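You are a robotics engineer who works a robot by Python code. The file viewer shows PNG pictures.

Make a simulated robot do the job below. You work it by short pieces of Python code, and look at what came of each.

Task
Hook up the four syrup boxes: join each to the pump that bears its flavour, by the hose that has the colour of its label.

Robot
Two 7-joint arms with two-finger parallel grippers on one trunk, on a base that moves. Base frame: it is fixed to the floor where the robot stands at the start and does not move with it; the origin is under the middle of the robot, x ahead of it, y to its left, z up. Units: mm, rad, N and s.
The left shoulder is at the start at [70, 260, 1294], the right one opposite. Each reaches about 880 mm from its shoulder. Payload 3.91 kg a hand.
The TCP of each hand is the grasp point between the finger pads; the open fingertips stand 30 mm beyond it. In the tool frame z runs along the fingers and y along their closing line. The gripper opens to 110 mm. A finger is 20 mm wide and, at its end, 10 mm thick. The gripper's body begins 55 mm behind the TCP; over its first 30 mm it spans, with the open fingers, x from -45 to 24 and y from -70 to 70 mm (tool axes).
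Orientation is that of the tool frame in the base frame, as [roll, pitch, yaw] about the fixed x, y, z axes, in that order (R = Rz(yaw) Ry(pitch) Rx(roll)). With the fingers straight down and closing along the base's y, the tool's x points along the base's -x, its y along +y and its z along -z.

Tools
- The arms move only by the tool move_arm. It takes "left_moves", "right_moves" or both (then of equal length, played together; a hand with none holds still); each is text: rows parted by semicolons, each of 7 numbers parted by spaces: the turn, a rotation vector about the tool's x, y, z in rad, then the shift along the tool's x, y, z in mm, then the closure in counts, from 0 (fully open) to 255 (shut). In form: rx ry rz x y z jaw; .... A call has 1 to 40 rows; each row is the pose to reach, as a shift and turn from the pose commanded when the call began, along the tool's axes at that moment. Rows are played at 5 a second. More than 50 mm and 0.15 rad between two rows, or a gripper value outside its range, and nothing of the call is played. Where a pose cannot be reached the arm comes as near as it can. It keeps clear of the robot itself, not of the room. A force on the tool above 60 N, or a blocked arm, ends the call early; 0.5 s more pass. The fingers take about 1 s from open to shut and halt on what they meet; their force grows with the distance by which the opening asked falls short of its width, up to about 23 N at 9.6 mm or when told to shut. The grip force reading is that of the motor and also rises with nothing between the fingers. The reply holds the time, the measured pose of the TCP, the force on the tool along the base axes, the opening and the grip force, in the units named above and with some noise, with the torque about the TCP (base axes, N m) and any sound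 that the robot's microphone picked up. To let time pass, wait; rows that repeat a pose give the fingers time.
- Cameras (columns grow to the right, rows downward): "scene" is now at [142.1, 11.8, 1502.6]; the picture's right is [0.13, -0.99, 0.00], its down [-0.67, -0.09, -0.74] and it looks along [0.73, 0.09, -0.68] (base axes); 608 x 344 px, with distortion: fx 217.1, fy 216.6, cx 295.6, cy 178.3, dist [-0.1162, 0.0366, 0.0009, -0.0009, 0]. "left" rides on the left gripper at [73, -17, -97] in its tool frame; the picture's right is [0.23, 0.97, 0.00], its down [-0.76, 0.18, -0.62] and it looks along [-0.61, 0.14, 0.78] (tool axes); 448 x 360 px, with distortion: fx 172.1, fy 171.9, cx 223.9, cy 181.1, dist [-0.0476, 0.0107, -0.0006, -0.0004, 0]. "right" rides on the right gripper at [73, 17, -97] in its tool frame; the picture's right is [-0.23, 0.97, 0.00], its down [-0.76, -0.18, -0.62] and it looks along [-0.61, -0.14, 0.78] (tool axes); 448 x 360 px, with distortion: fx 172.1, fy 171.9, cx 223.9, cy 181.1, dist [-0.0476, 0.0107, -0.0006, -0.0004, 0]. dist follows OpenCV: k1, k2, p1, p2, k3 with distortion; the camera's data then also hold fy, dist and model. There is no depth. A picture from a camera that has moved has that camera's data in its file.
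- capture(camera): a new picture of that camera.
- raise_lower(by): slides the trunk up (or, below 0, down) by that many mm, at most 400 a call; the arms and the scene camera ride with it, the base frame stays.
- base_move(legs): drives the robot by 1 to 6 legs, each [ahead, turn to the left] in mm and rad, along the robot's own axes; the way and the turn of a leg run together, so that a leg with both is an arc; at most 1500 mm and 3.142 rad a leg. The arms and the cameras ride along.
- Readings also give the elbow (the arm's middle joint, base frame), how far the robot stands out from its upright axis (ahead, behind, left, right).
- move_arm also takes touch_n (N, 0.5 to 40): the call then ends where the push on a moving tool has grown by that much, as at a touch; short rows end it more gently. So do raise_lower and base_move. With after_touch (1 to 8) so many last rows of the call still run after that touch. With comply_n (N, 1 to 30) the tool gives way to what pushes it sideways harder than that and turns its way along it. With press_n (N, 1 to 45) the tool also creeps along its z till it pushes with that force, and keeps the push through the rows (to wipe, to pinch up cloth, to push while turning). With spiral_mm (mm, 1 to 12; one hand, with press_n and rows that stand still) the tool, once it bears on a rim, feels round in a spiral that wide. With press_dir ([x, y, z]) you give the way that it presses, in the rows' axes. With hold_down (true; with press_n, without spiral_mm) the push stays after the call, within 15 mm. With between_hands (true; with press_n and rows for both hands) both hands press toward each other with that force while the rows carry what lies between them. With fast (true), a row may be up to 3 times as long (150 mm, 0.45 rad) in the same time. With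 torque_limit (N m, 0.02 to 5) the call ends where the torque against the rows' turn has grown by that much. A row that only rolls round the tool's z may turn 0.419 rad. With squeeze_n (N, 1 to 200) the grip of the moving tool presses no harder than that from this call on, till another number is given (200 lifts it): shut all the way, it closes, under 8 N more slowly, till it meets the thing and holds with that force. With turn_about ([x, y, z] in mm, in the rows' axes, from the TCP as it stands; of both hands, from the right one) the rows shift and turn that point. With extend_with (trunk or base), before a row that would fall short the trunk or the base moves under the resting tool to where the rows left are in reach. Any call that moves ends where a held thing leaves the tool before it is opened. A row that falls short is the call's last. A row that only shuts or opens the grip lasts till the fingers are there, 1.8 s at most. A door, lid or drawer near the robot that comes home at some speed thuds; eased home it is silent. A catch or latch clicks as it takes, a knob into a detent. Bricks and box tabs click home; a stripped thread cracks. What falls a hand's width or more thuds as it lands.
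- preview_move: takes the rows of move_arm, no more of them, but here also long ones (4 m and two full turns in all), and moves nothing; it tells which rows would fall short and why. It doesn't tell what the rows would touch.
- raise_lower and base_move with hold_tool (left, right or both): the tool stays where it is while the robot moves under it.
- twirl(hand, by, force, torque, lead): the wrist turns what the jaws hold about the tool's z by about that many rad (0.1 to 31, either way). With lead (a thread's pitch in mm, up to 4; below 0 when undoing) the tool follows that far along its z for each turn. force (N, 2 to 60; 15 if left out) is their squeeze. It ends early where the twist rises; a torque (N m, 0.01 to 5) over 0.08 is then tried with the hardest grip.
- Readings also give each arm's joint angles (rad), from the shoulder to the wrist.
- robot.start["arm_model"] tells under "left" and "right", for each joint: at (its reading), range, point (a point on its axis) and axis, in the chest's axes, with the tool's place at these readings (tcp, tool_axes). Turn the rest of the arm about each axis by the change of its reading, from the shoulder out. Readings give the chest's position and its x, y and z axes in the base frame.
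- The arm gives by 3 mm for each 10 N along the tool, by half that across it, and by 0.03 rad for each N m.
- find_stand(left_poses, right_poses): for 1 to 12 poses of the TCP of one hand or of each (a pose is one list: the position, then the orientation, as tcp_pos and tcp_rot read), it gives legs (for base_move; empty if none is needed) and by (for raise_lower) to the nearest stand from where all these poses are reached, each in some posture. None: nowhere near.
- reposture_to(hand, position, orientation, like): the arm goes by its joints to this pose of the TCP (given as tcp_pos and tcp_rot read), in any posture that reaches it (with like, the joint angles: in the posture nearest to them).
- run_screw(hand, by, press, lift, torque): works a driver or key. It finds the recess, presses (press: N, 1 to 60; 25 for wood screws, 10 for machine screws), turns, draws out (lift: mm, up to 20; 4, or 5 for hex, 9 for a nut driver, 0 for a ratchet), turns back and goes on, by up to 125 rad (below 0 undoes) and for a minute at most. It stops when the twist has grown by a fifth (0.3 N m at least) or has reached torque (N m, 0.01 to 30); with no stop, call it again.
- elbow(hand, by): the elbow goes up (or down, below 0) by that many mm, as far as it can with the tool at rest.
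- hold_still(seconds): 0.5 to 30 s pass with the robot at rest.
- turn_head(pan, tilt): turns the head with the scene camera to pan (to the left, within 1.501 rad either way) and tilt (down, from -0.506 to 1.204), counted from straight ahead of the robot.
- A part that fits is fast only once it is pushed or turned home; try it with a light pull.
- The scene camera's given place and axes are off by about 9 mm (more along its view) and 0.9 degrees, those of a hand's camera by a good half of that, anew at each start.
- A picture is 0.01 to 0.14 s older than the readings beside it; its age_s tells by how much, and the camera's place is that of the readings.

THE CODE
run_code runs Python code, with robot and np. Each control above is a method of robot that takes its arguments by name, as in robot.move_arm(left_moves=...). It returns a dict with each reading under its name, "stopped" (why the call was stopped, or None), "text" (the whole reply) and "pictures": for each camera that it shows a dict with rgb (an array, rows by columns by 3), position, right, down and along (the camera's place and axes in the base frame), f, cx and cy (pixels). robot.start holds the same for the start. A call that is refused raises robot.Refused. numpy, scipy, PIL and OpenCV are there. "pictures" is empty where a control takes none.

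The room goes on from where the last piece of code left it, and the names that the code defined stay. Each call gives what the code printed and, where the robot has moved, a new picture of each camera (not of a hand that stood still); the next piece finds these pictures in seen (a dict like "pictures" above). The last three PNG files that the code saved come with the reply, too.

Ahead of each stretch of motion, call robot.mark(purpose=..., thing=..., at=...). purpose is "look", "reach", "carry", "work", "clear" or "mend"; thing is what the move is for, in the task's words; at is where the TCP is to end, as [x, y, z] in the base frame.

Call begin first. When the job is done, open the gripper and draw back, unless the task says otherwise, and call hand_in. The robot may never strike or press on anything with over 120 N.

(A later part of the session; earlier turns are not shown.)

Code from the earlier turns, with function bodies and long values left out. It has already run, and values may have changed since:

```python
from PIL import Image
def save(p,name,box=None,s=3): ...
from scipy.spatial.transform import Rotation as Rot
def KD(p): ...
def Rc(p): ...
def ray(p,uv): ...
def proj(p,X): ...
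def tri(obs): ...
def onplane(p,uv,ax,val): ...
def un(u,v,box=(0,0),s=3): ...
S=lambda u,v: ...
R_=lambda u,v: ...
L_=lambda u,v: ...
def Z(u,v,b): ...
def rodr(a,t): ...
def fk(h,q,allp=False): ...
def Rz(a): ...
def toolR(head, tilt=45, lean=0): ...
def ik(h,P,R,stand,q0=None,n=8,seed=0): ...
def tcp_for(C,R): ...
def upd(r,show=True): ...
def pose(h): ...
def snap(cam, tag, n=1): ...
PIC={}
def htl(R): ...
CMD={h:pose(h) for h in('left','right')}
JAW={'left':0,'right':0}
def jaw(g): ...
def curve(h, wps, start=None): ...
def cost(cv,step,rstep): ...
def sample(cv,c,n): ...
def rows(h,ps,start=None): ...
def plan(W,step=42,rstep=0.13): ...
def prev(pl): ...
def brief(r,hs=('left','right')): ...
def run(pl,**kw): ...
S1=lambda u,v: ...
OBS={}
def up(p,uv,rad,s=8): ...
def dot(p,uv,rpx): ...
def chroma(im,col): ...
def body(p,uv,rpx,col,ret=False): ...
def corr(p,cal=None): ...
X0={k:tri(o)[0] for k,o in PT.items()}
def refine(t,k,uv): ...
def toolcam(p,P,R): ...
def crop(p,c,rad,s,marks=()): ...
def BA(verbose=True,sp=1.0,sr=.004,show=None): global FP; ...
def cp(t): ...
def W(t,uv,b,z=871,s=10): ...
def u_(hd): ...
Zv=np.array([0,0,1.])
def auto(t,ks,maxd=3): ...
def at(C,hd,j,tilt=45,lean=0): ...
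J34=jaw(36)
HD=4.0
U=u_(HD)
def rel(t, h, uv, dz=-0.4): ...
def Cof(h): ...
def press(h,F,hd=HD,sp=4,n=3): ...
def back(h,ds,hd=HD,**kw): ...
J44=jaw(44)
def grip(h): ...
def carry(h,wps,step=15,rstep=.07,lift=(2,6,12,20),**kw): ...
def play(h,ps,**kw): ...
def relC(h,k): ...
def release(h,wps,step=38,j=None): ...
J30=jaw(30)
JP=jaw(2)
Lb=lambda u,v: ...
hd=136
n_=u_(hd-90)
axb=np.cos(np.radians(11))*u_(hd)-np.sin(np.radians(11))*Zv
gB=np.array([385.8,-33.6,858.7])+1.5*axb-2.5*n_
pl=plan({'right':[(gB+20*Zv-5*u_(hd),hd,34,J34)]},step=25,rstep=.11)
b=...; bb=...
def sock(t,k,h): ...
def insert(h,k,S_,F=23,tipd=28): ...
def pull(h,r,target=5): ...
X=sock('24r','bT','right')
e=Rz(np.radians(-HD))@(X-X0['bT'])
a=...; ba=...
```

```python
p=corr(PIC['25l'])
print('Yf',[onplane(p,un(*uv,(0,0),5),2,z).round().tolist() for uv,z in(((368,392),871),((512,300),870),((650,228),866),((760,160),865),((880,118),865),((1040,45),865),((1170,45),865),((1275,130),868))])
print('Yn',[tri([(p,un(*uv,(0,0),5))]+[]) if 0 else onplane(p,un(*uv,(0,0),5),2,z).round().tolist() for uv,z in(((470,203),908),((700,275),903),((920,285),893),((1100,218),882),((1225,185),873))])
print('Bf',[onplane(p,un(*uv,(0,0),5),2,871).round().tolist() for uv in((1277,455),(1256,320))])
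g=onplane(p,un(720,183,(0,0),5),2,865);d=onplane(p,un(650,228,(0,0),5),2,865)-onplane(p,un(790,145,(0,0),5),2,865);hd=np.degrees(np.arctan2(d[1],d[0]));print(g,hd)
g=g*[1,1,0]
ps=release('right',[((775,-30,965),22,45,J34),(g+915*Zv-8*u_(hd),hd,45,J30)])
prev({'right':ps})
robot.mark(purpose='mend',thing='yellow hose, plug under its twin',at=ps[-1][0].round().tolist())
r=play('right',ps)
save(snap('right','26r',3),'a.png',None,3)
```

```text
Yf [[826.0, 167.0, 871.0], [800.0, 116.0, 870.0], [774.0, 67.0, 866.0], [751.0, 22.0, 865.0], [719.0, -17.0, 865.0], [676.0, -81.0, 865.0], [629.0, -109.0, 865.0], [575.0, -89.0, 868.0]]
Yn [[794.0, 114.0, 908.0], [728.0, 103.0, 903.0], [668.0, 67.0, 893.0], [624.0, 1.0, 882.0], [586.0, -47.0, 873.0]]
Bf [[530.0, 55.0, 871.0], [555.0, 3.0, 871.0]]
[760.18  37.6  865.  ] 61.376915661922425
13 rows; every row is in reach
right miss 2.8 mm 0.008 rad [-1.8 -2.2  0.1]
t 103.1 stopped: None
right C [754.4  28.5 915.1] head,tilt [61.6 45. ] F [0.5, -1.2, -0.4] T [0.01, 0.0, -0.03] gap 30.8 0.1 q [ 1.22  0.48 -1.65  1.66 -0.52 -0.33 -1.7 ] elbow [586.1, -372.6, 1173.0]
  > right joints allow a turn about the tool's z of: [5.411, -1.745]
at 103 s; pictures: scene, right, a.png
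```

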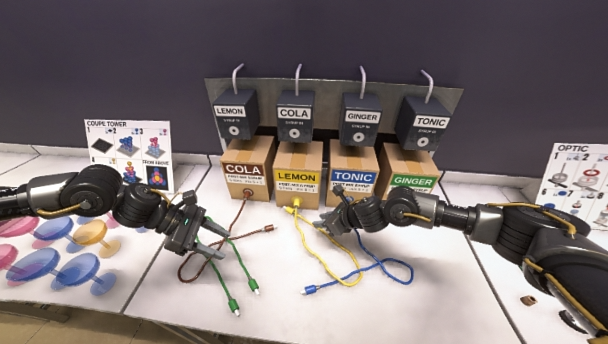

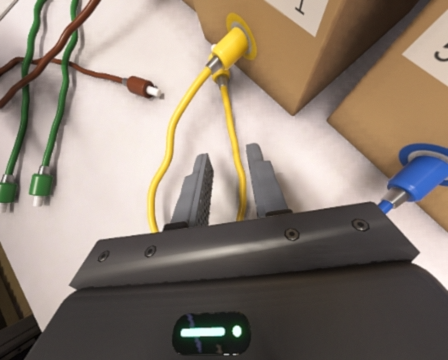

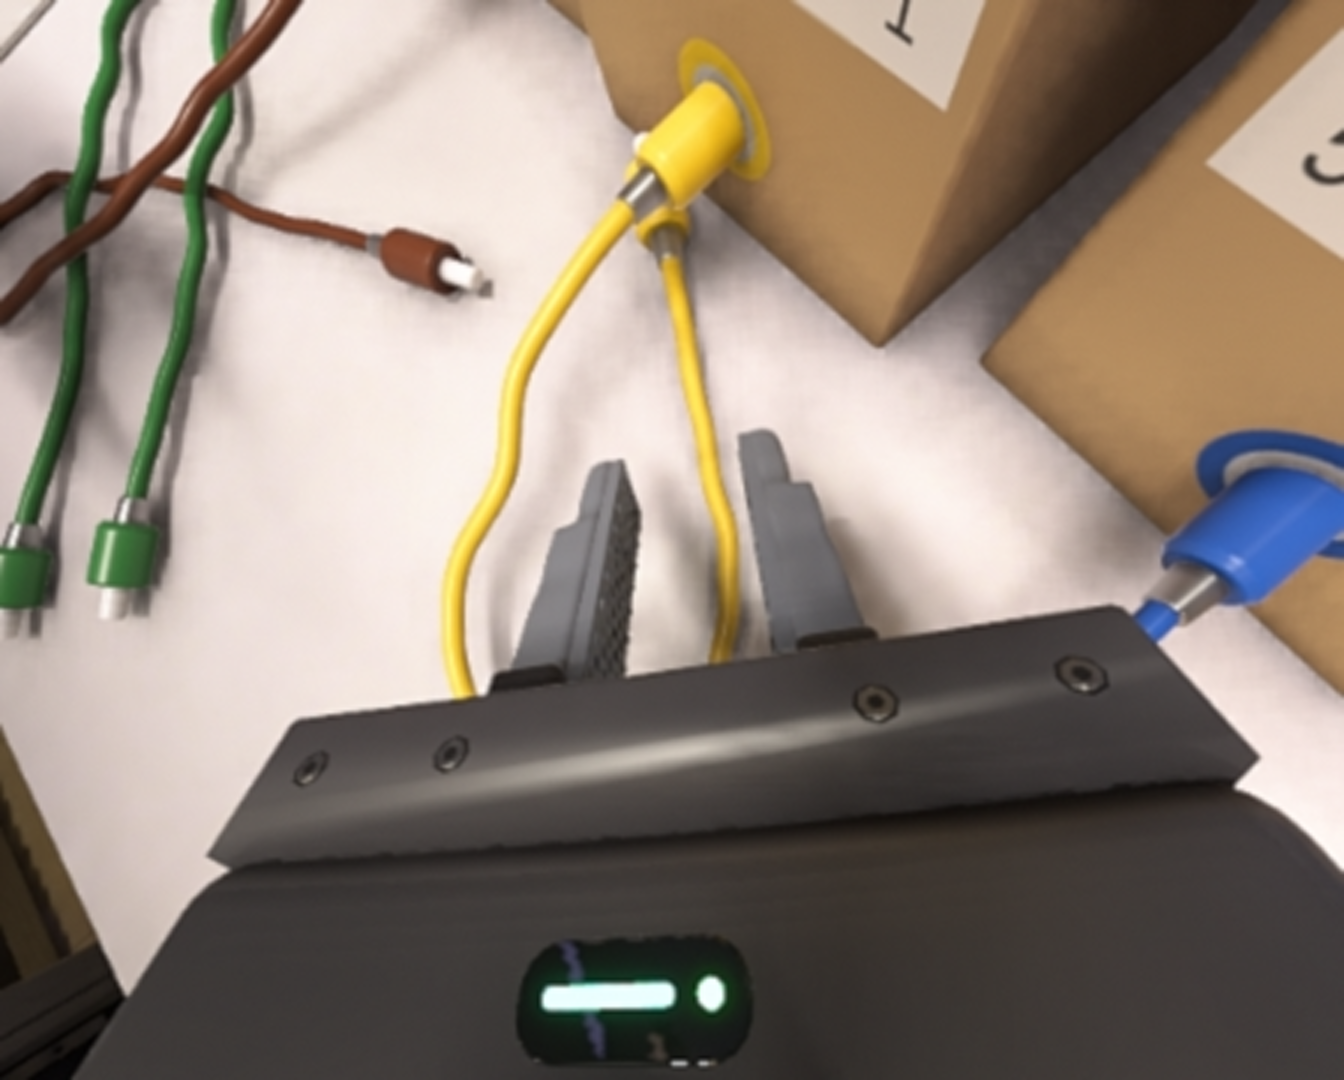

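```python
p=corr(PIC['26r'])
H=[onplane(p,un(*uv),2,z) for uv,z in(((670,262),870),((688,360),867),((703,430),866),((716,495),865))];print(np.round(H,1).tolist())
g=H[2]*[1,1,0];hd=61.5
e=np.array([716,-35,873.])
robot.mark(purpose='mend',thing='yellow hose, plug under its twin',at=at(e,59,0)[0].round().tolist())
run({'right':[at(g+z*Zv-u_(hd)*(z-871)*.3,hd,jaw(24)) for z in(900,882,873)]})
r=run({'right':[at(g+z*Zv,hd,jaw(24)) for z in(871,869.5,868.2)]},touch_n=3)
P,R=CMD['right']
r=run({'right':[(P,R,JP)]*2})
if 4<r['right_finger_gap']<10:
    pl=plan({'right':[(e,59,45,JP)]},step=12,rstep=.05);P,R,_=pl['right'][-1]
    run({'right':pl['right']+[(P,R,J34)]*2})
save(snap('right','27r',3),'a.png',None,3)
save(snap('left','27l',3),'b.png',(0,0,320,150),4)
```

```text
[[804.7, 113.6, 870.0], [785.8, 78.4, 867.0], [773.3, 53.1, 866.0], [761.9, 30.7, 865.0]]
right miss 2.1 mm 0.006 rad [-1.7 -1.2  0.5]
t 104.2 stopped: None
right C [771.2  51.5 873.5] head,tilt [61.5 44.9] F [-0.1, -0.8, 0.4] T [0.0, 0.02, 0.02] gap 24.3 0.0 q [ 1.16  0.39 -1.67  1.48 -0.45 -0.28 -1.78] elbow [590.6, -341.4, 1146.8]
  > right joints allow a turn about the tool's z of: [5.934, -1.745]
right miss 5.8 mm 0.005 rad [-2.4 -3.3  4.1]
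t 105.6 stopped: stopped in row 3 (right hand): the force on the tool changed by as much as was asked; the commanded pose now lies on the row's line, as far along as the tool got
right C [770.9  49.8 872.3] head,tilt [61.5 44.9] F [-0.7, -0.2, 0.5] T [0.01, -0.04, -0.02] gap 24.3 0.0 q [ 1.16  0.39 -1.67  1.48 -0.45 -0.28 -1.79] elbow [587.4, -340.0, 1146.5]
  > right joints allow a turn about the tool's z of: [5.934, -1.745]
  > stopped in row 3 (right hand): the force on the tool changed by as much as was asked; the commanded pose now lies on the row's line, as far along as the tool got
right miss 0.1 mm 0.000 rad [ 0.   0.1 -0.1]
t 106.7 stopped: None
right C [770.9  49.9 872.2] head,tilt [61.5 44.9] F [0.3, -0.8, 0.5] T [-0.02, 0.01, -0.03] gap 7.2 11.7 q [ 1.16  0.39 -1.67  1.48 -0.45 -0.28 -1.79] elbow [591.7, -339.3, 1147.8]
  > right joints allow a turn about the tool's z of: [5.934, -1.745]
right miss 4.2 mm 0.004 rad [-2.4  2.8 -2. ]
t 109.6 stopped: None
right C [713.5 -32.2 871. ] head,tilt [59.2 44.9] F [0.7, -0.3, 1.1] T [-0.01, -0.01, -0.01] gap 35.6 0.4 q [ 1.1   0.64 -1.69  1.79 -0.39 -0.4  -1.81] elbow [551.8, -433.0, 1145.6]
  > right joints allow a turn about the tool's z of: [5.236, -1.571]
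at 110 s; pictures: scene, right, a.png, b.png
```

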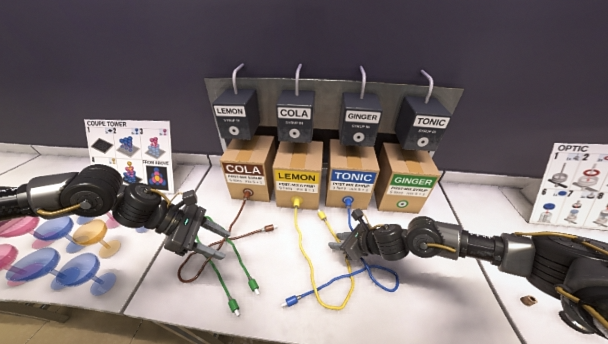

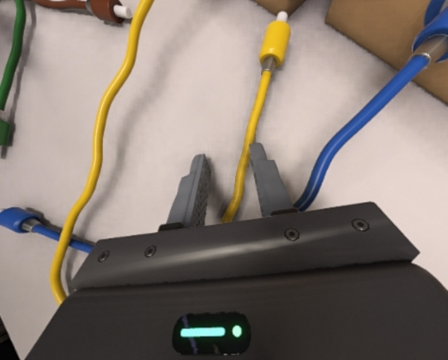

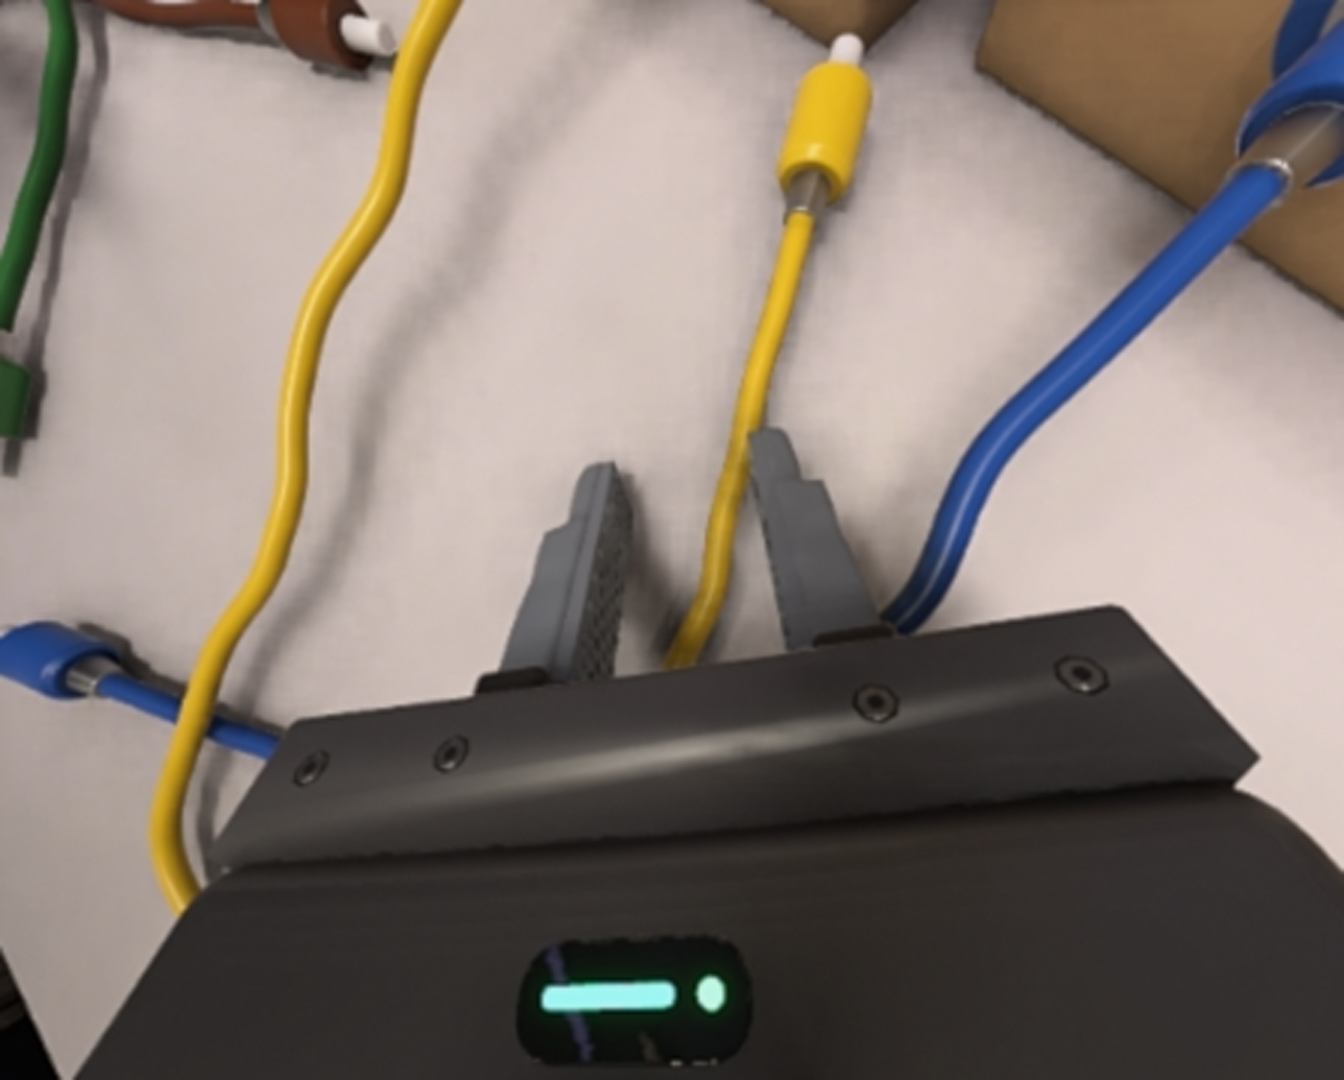

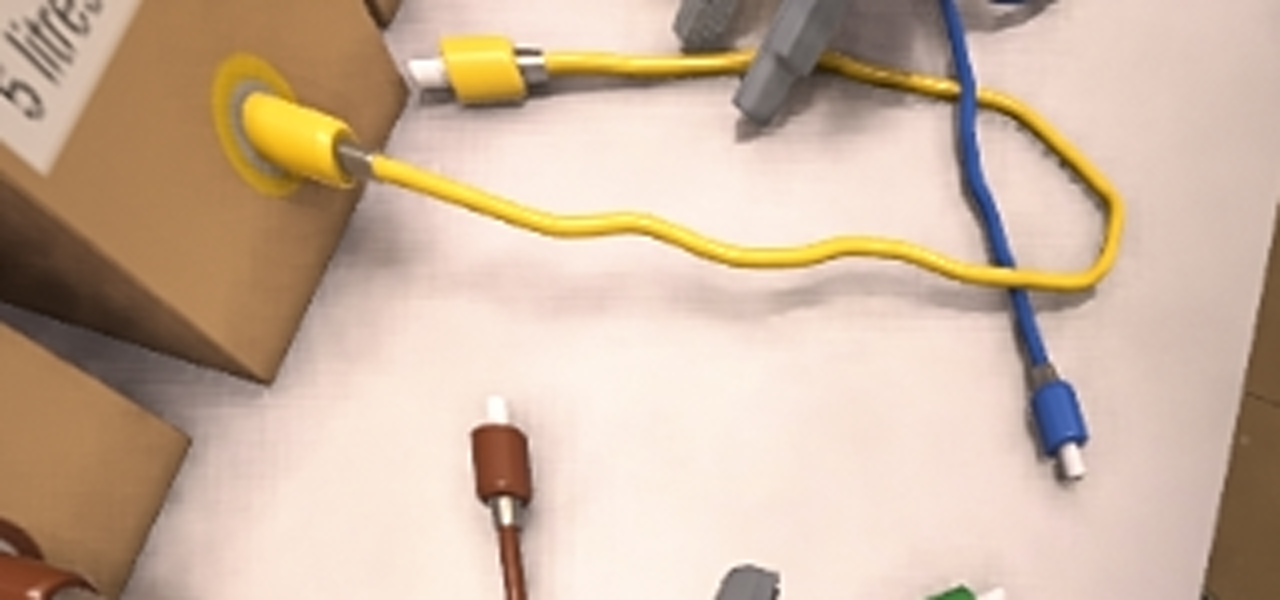

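```python
pr=corr(PIC['27r']);pl_=corr(PIC['27l'])
t_=tri([(pr,un(849,38)),(pl_,un(412,72,(0,0),4))]);f_=tri([(pr,un(801,212)),(pl_,un(545,64,(0,0),4))]);print(t_,f_)
T=onplane(pr,un(849,36),2,873);F=onplane(pr,un(801,212),2,872);d=T-F;hd=np.degrees(np.arctan2(d[1],d[0]));print(T,F,hd,np.linalg.norm(d))
print([onplane(pr,un(*uv),2,z).round(1).tolist() for uv,z in(((775,320),868),((748,420),867),((722,540),867))])
cen=(t_[0]+f_[0])/2*[1,1,0];d=t_[0]-f_[0];hd=np.degrees(np.arctan2(d[1],d[0]));print(cen,hd)
pl=plan({'right':[(cen-34*u_(hd)+879*Zv,hd+1,45,J44)]},step=18,rstep=.09)
robot.mark(purpose='reach',thing='yellow hose plug',at=at(cen+871*Zv,hd,0)[0].round().tolist())
run(pl)
save(snap('right','28r',3),'a.png',None,3)
```

```text
(array([834.87,  36.97, 870.96]), [array([-0.7,  1.2]), array([-0.6, -0.5])]) (array([787.64,   5.2 , 870.55]), [array([-1. ,  1.6]), array([-0.8, -0.6])])
[834.68  36.34 873.  ] [788.4    4.94 872.  ] 34.15161103898693 55.94058481253194
[[763.5, -12.6, 868.0], [739.2, -29.2, 867.0], [712.0, -50.0, 867.0]]
[811.26  21.08   0.  ] 33.92557842148799
right miss 2.7 mm 0.005 rad [ 2.4 -0.4 -1.2]
t 111.4 stopped: None
right C [785.5   1.7 877.8] head,tilt [35.1 44.8] F [-0.5, -0.4, -0.4] T [0.02, 0.0, -0.02] gap 43.2 0.0 q [ 1.09  0.44 -1.59  1.64 -0.47 -0.74 -1.48] elbow [575.6, -361.1, 1130.1]
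  > right joints allow a turn about the tool's z of: [4.189, -2.094]
at 111 s; pictures: scene, right, a.png
```

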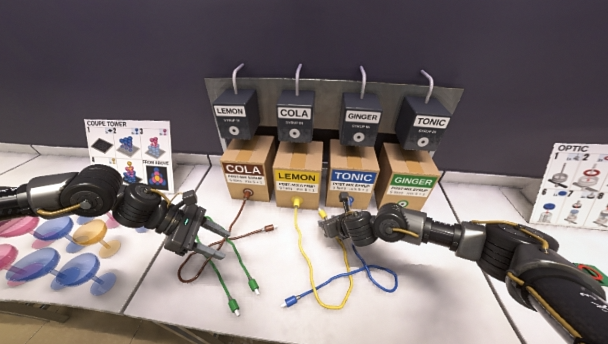

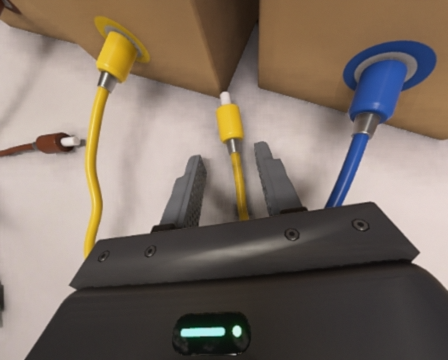

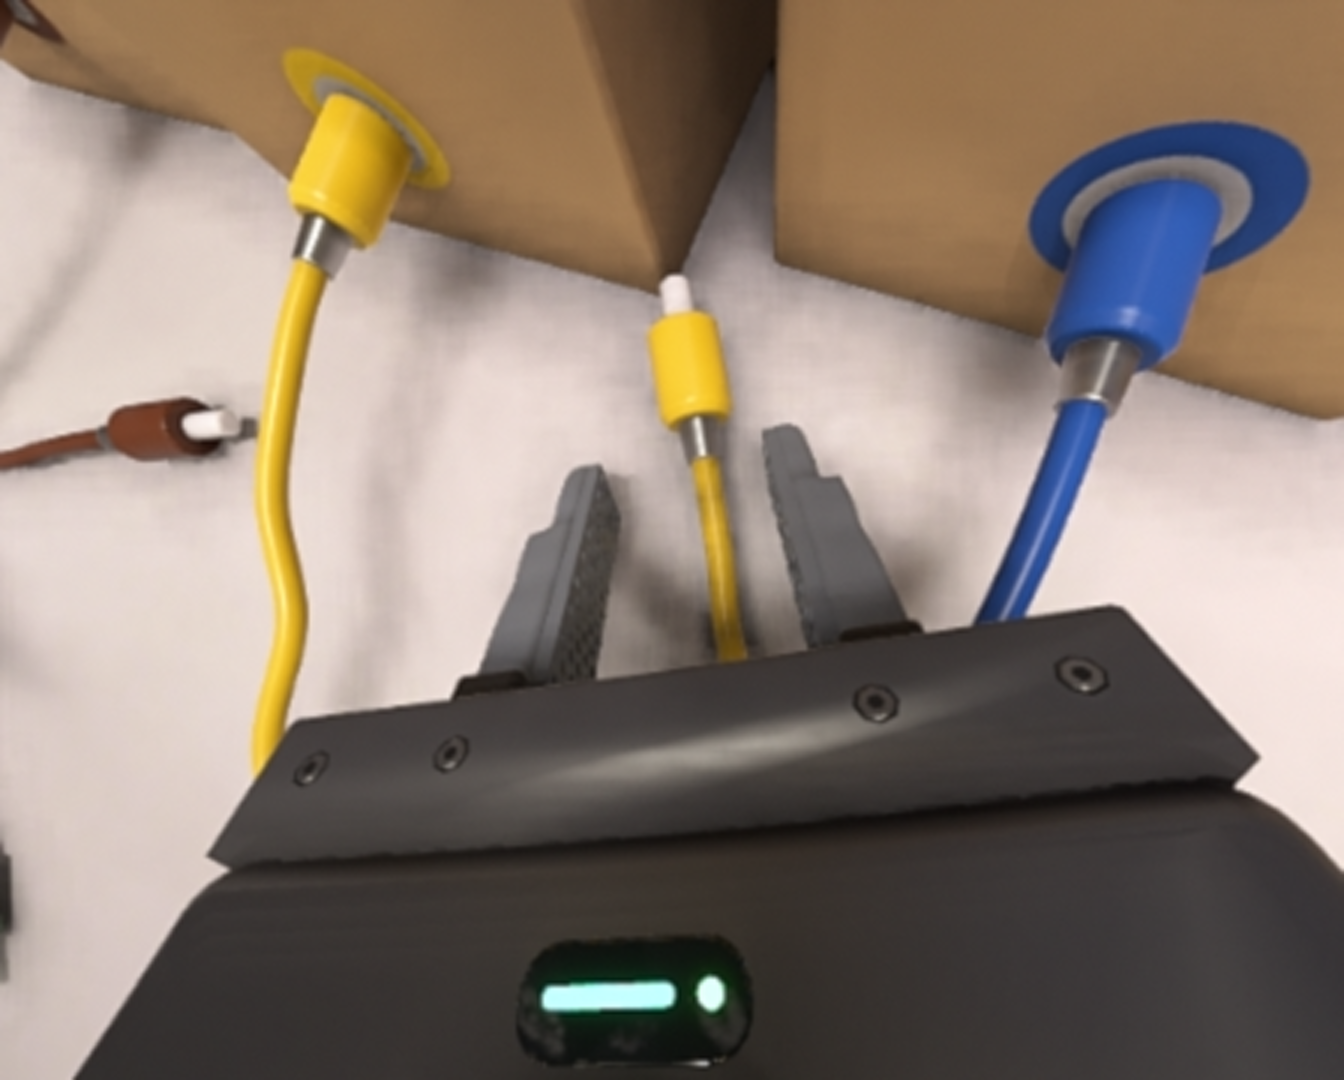

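```python
def plugfrom(t,tip,fer,z=870.7):
    p=corr(PIC[t]);T=onplane(p,tip,2,z);F=onplane(p,fer,2,z);d=T-F;hd=np.degrees(np.arctan2(d[1],d[0]))
    g=((T+F)/2+1.2*u_(hd))*[1,1,0];print('tip',T,'ferrule',F,'len',np.linalg.norm(d),'head',hd,'grasp',g);return g,hd
def touchdown(h,g,hd,j=None):
    j=j or J34
    return run({h:[at(g+z*Zv,hd,j) for z in(871,869.5,868.2)]},touch_n=3)
g,hd=plugfrom('28r',un(675,275),un(706,457))
robot.mark(purpose='reach',thing='yellow hose plug',at=at(g+871*Zv,hd,0)[0].round().tolist())
run({'right':[at(g-d*u_(hd)+z*Zv,hd,j) for d,z,j in((22,877,J44),(9,875,jaw(40)),(1,873,J34),(0,873,J34))]})
r=touchdown('right',g,hd)
snap('right','29r',2)
a,ba=crop(PIC['29r'],(229,160),45,8);Image.fromarray(a).save('a.png');print(ba)
for bh in(0.35,0.45,0.55):
    R=toolR(4,45);o=ik('right',tcp_for((877,333,1150),R),R,(166,6.7,bh,1294),n=3);print(bh,'err %.1f margin %.2f'%o[1:3],o[3],o[4].round())
R=toolR(4,45);print(robot.find_stand(right_poses=[[*tcp_for(C,R),*Rot.from_matrix(R).as_euler('xyz')] for C in((890,334,1150),(800,328,1150))])['text'])
```

```text
tip [844.53  34.55 870.7 ] ferrule [796.76   1.2  870.7 ] len 58.260994499646955 head 34.92691627047308 grasp [821.63  18.56   0.  ]
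right miss 4.1 mm 0.003 rad [ 4.1  0.1 -0.8]
t 112.6 stopped: None
right C [825.7  18.6 872.2] head,tilt [35.1 45. ] F [-0.5, 0.6, 0.1] T [0.01, 0.01, 0.04] gap 35.3 0.1 q [ 1.11  0.36 -1.58  1.46 -0.46 -0.64 -1.53] elbow [585.6, -331.4, 1137.4]
  > right joints allow a turn about the tool's z of: [4.014, -2.094]
right miss 3.3 mm 0.007 rad [-2.3 -0.8  2.2]
t 114.0 stopped: stopped in row 3 (right hand): the force on the tool changed by as much as was asked; the commanded pose now lies on the row's line, as far along as the tool got
right C [819.4  17.6 870.4] head,tilt [34.5 45. ] F [0.3, -0.4, 1.5] T [0.03, 0.03, -0.01] gap 35.3 0.1 q [ 1.1   0.37 -1.58  1.47 -0.45 -0.66 -1.52] elbow [582.2, -332.3, 1131.9]
  > right joints allow a turn about the tool's z of: [3.84, -2.094]
  > stopped in row 3 (right hand): the force on the tool changed by as much as was asked; the commanded pose now lies on the row's line, as far along as the tool got
(184, 115)
0.35 err 0.1 margin 0.03 [ 1.41 -0.37 -0.77  0.57 -0.46 -1.4  -1.7 ] [ 591.   51. 1262.]
0.45 err 0.0 margin 0.18 [ 1.38 -0.22 -0.71  0.74 -0.8  -1.51 -1.39] [ 624.   52. 1248.]
0.55 err 0.0 margin 0.30 [ 1.24 -0.09 -0.58  1.02 -0.68 -1.71 -1.57] [ 643.   56. 1196.]
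legs: [[0.0, 0.785], [212.1, 0.0], [0.0, -0.785]]
by: 100.0
at 114 s; pictures: scene, right, a.png
```

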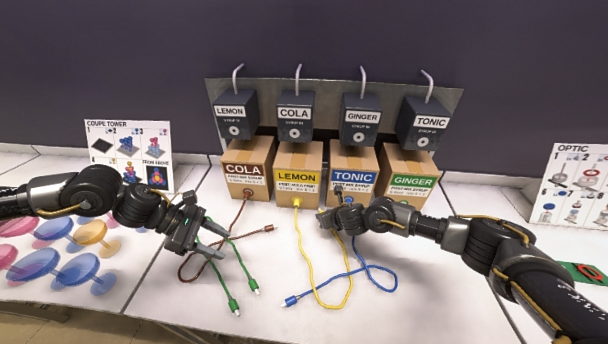

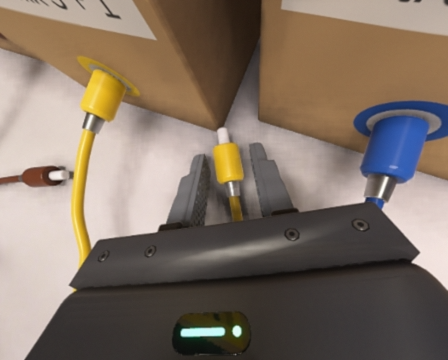

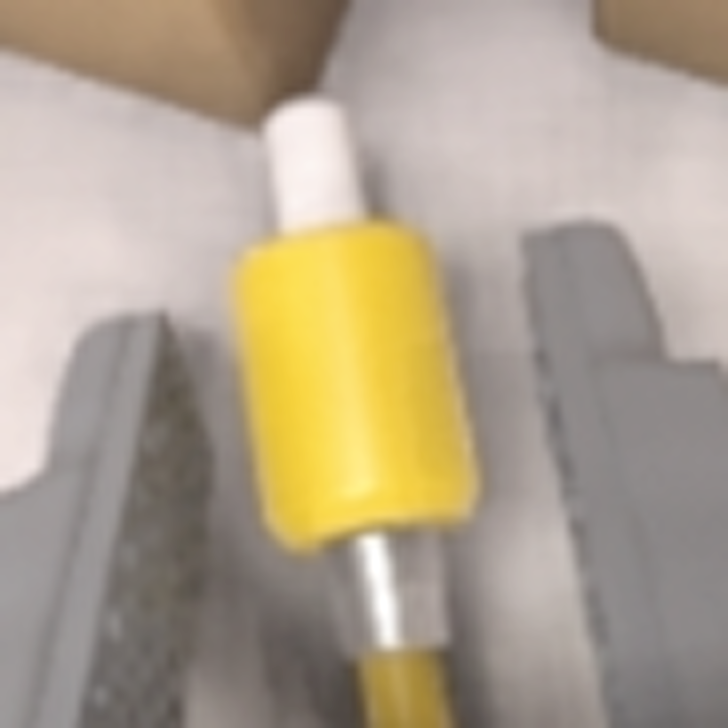

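```python
P,R=CMD['right'];P=P+2.2*u_(35)+0.5*u_(125)+0.3*Zv
r=run({'right':[(P,R,jaw(30)),(P,R,255),(P,R,255),(P,R,255)]})
snap('right','30r',2)
if 18<r['right_finger_gap']<22:
    P,R=CMD['right']
    ps=[(P+z*Zv-z*.6*u_(35),R,255) for z in(2,6,12,20)]
    cv=curve('right',[((775,12,935),33,45,255),((745,70,975),24,45,255),((735,150,995),12,45,255)],start=ps[-1][:2]);c=cost(cv,15,.07);ps+=sample(cv,c,int(np.ceil(c[-1]+1.3)))
    prev({'right':ps})
    robot.mark(purpose='carry',thing='yellow hose to LEMON pump',at=ps[-1][0].round().tolist())
    r=play('right',ps);snap('right','31r',2)
    a,ba=crop(PIC['30r'],(229,155),45,8);b,bb=crop(PIC['31r'],(229,155),45,8)
    Image.fromarray(np.hstack([a,b])).save('a.png')
    save(snap('left','31l',2),'b.png',None,3)
```

```text
right miss 0.6 mm 0.001 rad [ 0.3 -0.5 -0.1]
t 115.0 stopped: None
right C [821.2  18.8 870.6] head,tilt [34.6 45. ] F [-2.6, -0.4, 0.9] T [0.0, 0.05, 0.02] gap 19.3 23.0 q [ 1.1   0.36 -1.58  1.46 -0.46 -0.65 -1.52] elbow [585.7, -331.1, 1130.9]
  > right joints allow a turn about the tool's z of: [3.84, -2.094]
21 rows; every row is in reach
right miss 1.0 mm 0.005 rad [0.7 0.3 0.7]
t 119.7 stopped: None
right C [735.6 150.3 995.7] head,tilt [12.1 44.8] F [0.6, 0.0, -1.3] T [-0.01, -0.06, 0.04] gap 19.3 23.1 q [ 1.49 -0.21 -1.73  1.47 -1.4  -0.85 -0.04] elbow [606.8, -115.4, 1259.8]
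  > right joints allow a turn about the tool's z of: [2.967, -3.316]
at 121 s; pictures: scene, right, a.png, b.png
```

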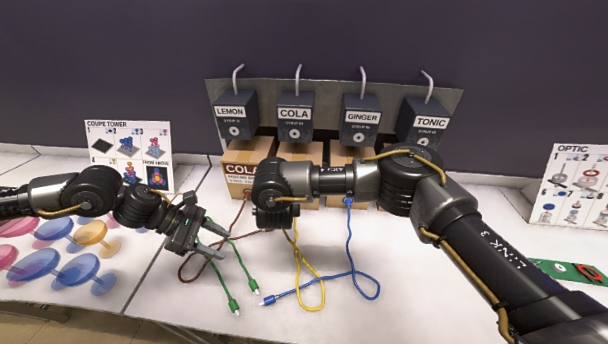

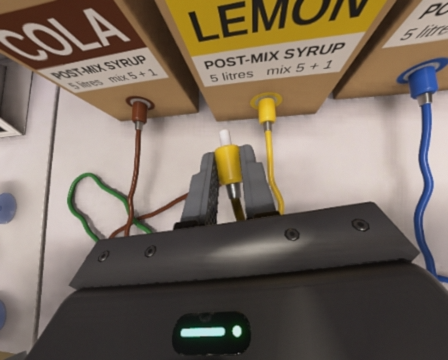

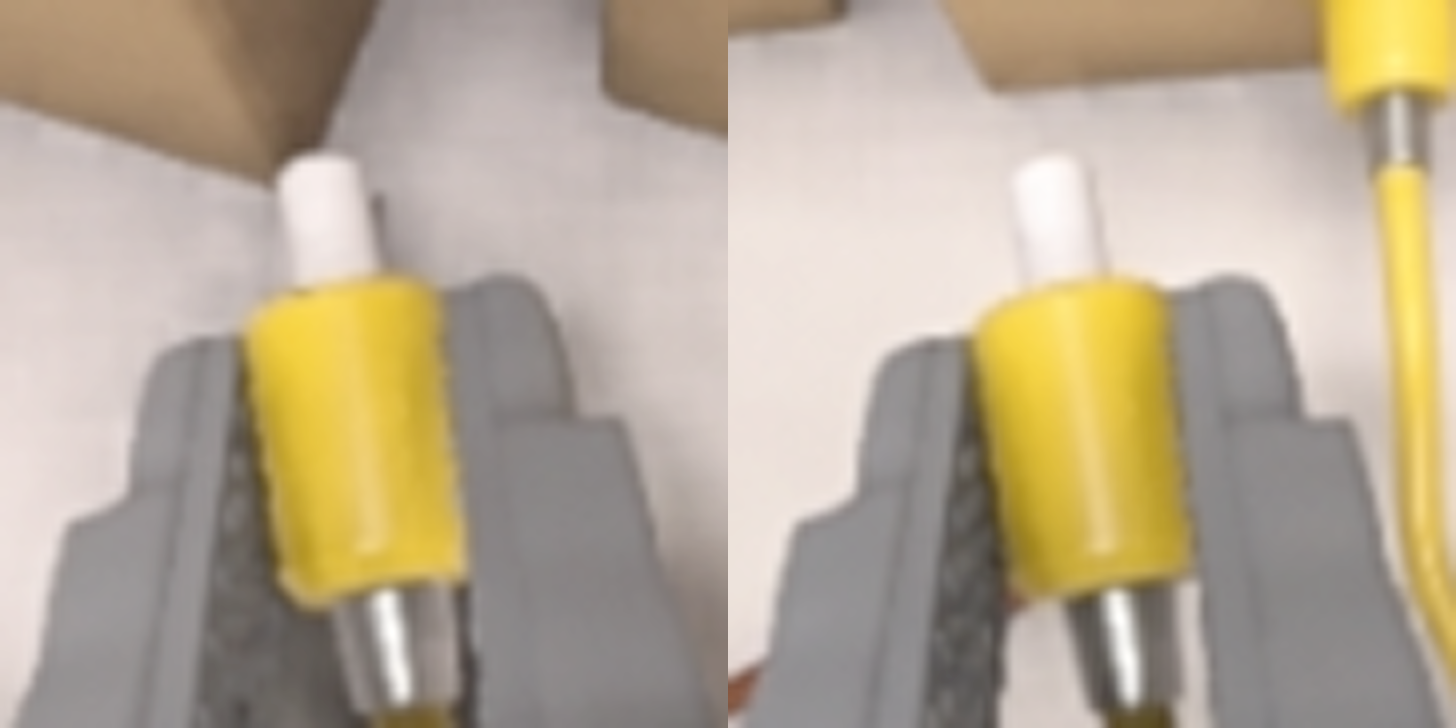

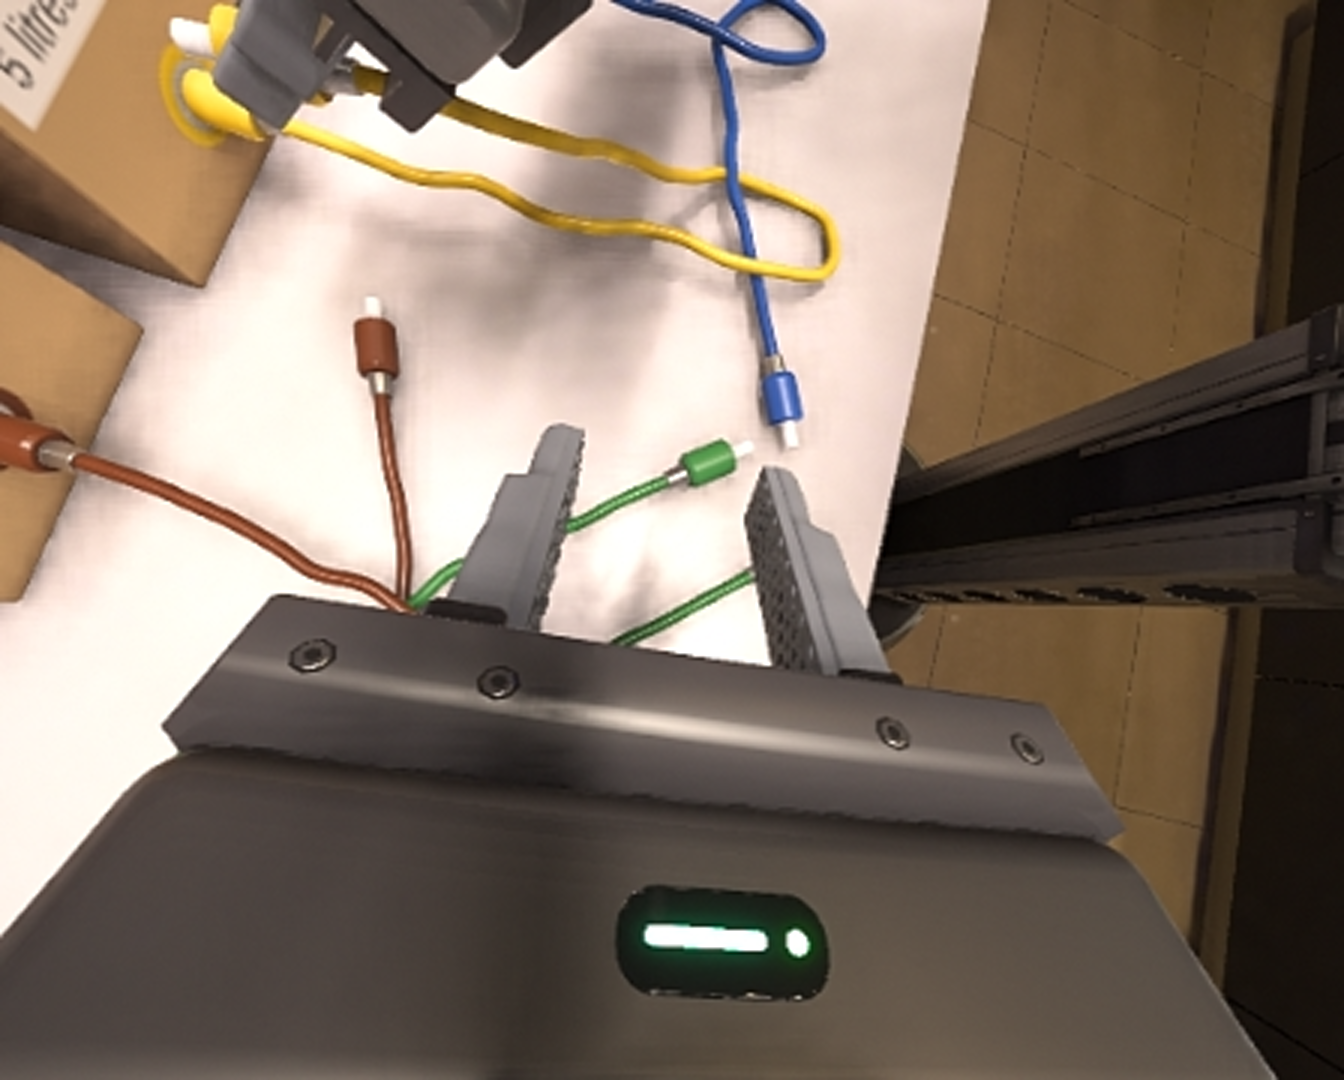

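```python
def run(pl,**kw):
    r=upd(robot.move_arm(**{h+'_moves':rows(h,ps) for h,ps in pl.items()},**kw),False)
    for h,ps in pl.items():
        P,R=pose(h);JAW[h]=int(round(ps[-1][2]))
        e=np.linalg.norm(P-ps[-1][0]);ea=Rot.from_matrix(R.T@ps[-1][1]).magnitude()
        print(h,'miss %.1f mm %.3f rad'%(e,ea),(P-ps[-1][0]).round(1))
        if r['stopped'] is None and e<12 and not kw.get('press_n'): CMD[h]=(ps[-1][0],ps[-1][1])
        elif r['stopped'] and "row's line" in r['stopped'] and len(ps)>1 and e<8:
            a,b=ps[-2][0],ps[-1][0];d=(b-a)/np.linalg.norm(b-a);CMD[h]=(b+d*((P-b)@d),ps[-1][1])
        else: CMD[h]=(P,R)
    brief(r,tuple(pl));return r
def drive(legs,**kw):
    r=upd(robot.base_move(legs=legs,**kw),False)
    for h in CMD: CMD[h]=pose(h)
    brief(r);print(r['robot x, y, heading'],r['chest position']);return r
robot.mark(purpose='carry',thing='yellow hose to LEMON pump',at=CMD['right'][0].round().tolist())
r=drive([[0,0.46]],hold_tool='right')
snap('scene','32s',3)
p=corr(PIC['32s']);print({k:proj(p,X0[k]).round(1).tolist() for k in('pL','pC','pG','pT','bC','bL','bT','bG')})
save(PIC['32s'],'a.png',(200,30,608,344),3.5)
```

```text
t 125.8 stopped: None
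left C [ 409.3  395.7 1024.4] head,tilt [-53.7  45.2] F [-0.5, 0.7, -1.3] T [-0.01, -0.01, 0.02] gap 50.3 0.0 q [ 1.51  1.2  -1.76  2.25 -0.68  0.17 -1.99] elbow [73.3, 644.3, 1277.9]
right C [736.7 145.3 994.9] head,tilt [11.7 45. ] F [0.3, -0.6, -0.2] T [0.02, -0.04, 0.0] gap 19.3 22.9 q [ 1.77  0.06 -2.21  2.02 -1.48 -0.68  0.83] elbow [681.6, 2.7, 1355.0]
[159.8, 6.1, 0.52] [165.5, 6.7, 1296.7]
{'pL': [342.2, 128.6], 'pC': [403.8, 147.3], 'pG': [477.2, 170.7], 'pT': [577.7, 200.3], 'bC': [334.7, 190.8], 'bL': [381.7, 215.0], 'bT': [437.6, 233.7], 'bG': [506.4, 262.5]}
at 126 s; pictures: scene, right, left, a.png
```

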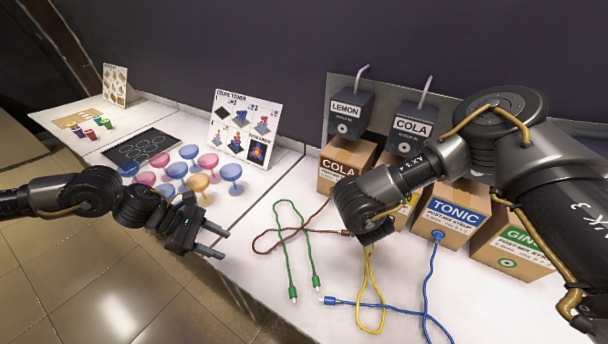

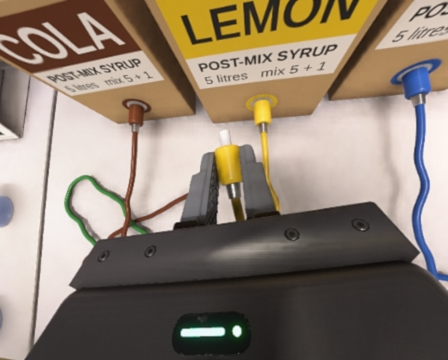

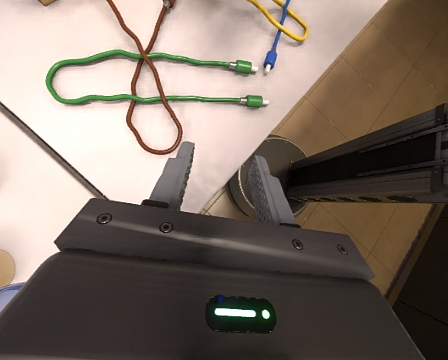

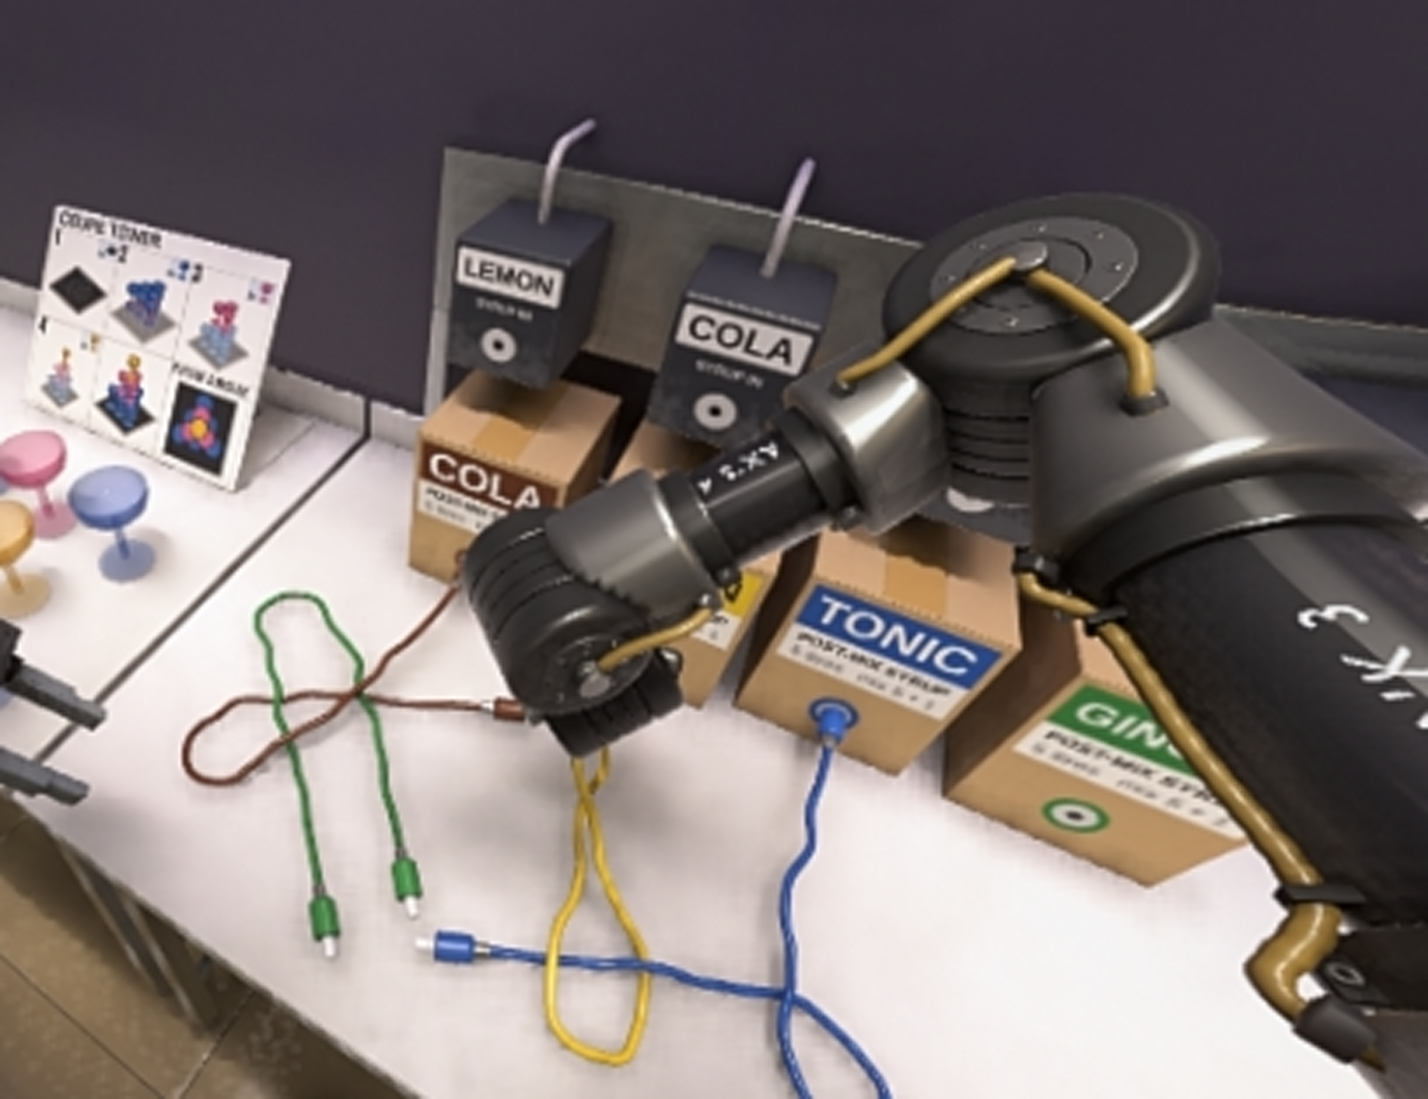

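```python
auto('32s',['pL','pC','bG'],3)
BA(False,show=['pL','pC','pG','pT','bG'])
pre=X0['pL']-70*U+1.0*Zv
ps=carry('right',[((748,215,1075),8,45,255),((785,310,1142),5,45,255),(pre,HD,45,255)],lift=(),step=15)
r=prev({'right':ps})
if 'every row' in r['text']:
    robot.mark(purpose='carry',thing='yellow hose to LEMON pump',at=ps[-1][0].round().tolist())
    r=play('right',ps);snap('right','33r',3)
    b,bb=crop(PIC['33r'],(229,125),80,5);print(bb);Image.fromarray(b).save('a.png')
    save(snap('left','33l',2),'b.png',(0,0,448,200),3)
```

```text
32s pL [342.25 128.62] [-0.36 -0.4 ] True
32s pC [403.81 147.25] [ 0.04 -0.19] True
32s bG [506.42 262.48] [0.13 0.13] True
scene [ 8.52 -0.59  7.25] [0.09 0.45 1.  ]
left [ 1.05  0.27 -3.64] [ 0.28 -0.08  0.46]
right [-1.35 -0.58  0.84] [ 0.24 -0.88 -0.29]
bG [ 881.3 -267.5  908.6] [1.2 1.  1.1]
pC [ 900.6  135.5 1147.6] [4.8 1.3 2.8]
pG [ 913.8  -63.8 1147.6] [5.2 1.1 2.8]
pL [ 887.6  334.3 1147.6] [4.8 2.4 2.8]
pT [ 927.1 -264.  1147.6] [5.5 2.3 2.8]
cost 54.10168928098966 finger [ 9.32 29.6   0.67]
20 rows; every row is in reach
right miss 1.3 mm 0.005 rad [ 1.2 -0.2  0.5]
t 130.6 stopped: None
right C [ 819.1  329.3 1149.2] head,tilt [ 4.2 45.1] F [0.0, 0.6, -1.2] T [0.03, -0.1, 0.02] gap 19.3 23.0 q [ 1.99 -0.27 -2.25  1.05 -1.22 -0.04  0.2 ] elbow [583.6, 92.0, 1428.3]
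  > right joints allow a turn about the tool's z of: [2.967, -1.222]
(149, 45)
at 132 s; pictures: scene, right, a.png, b.png
```

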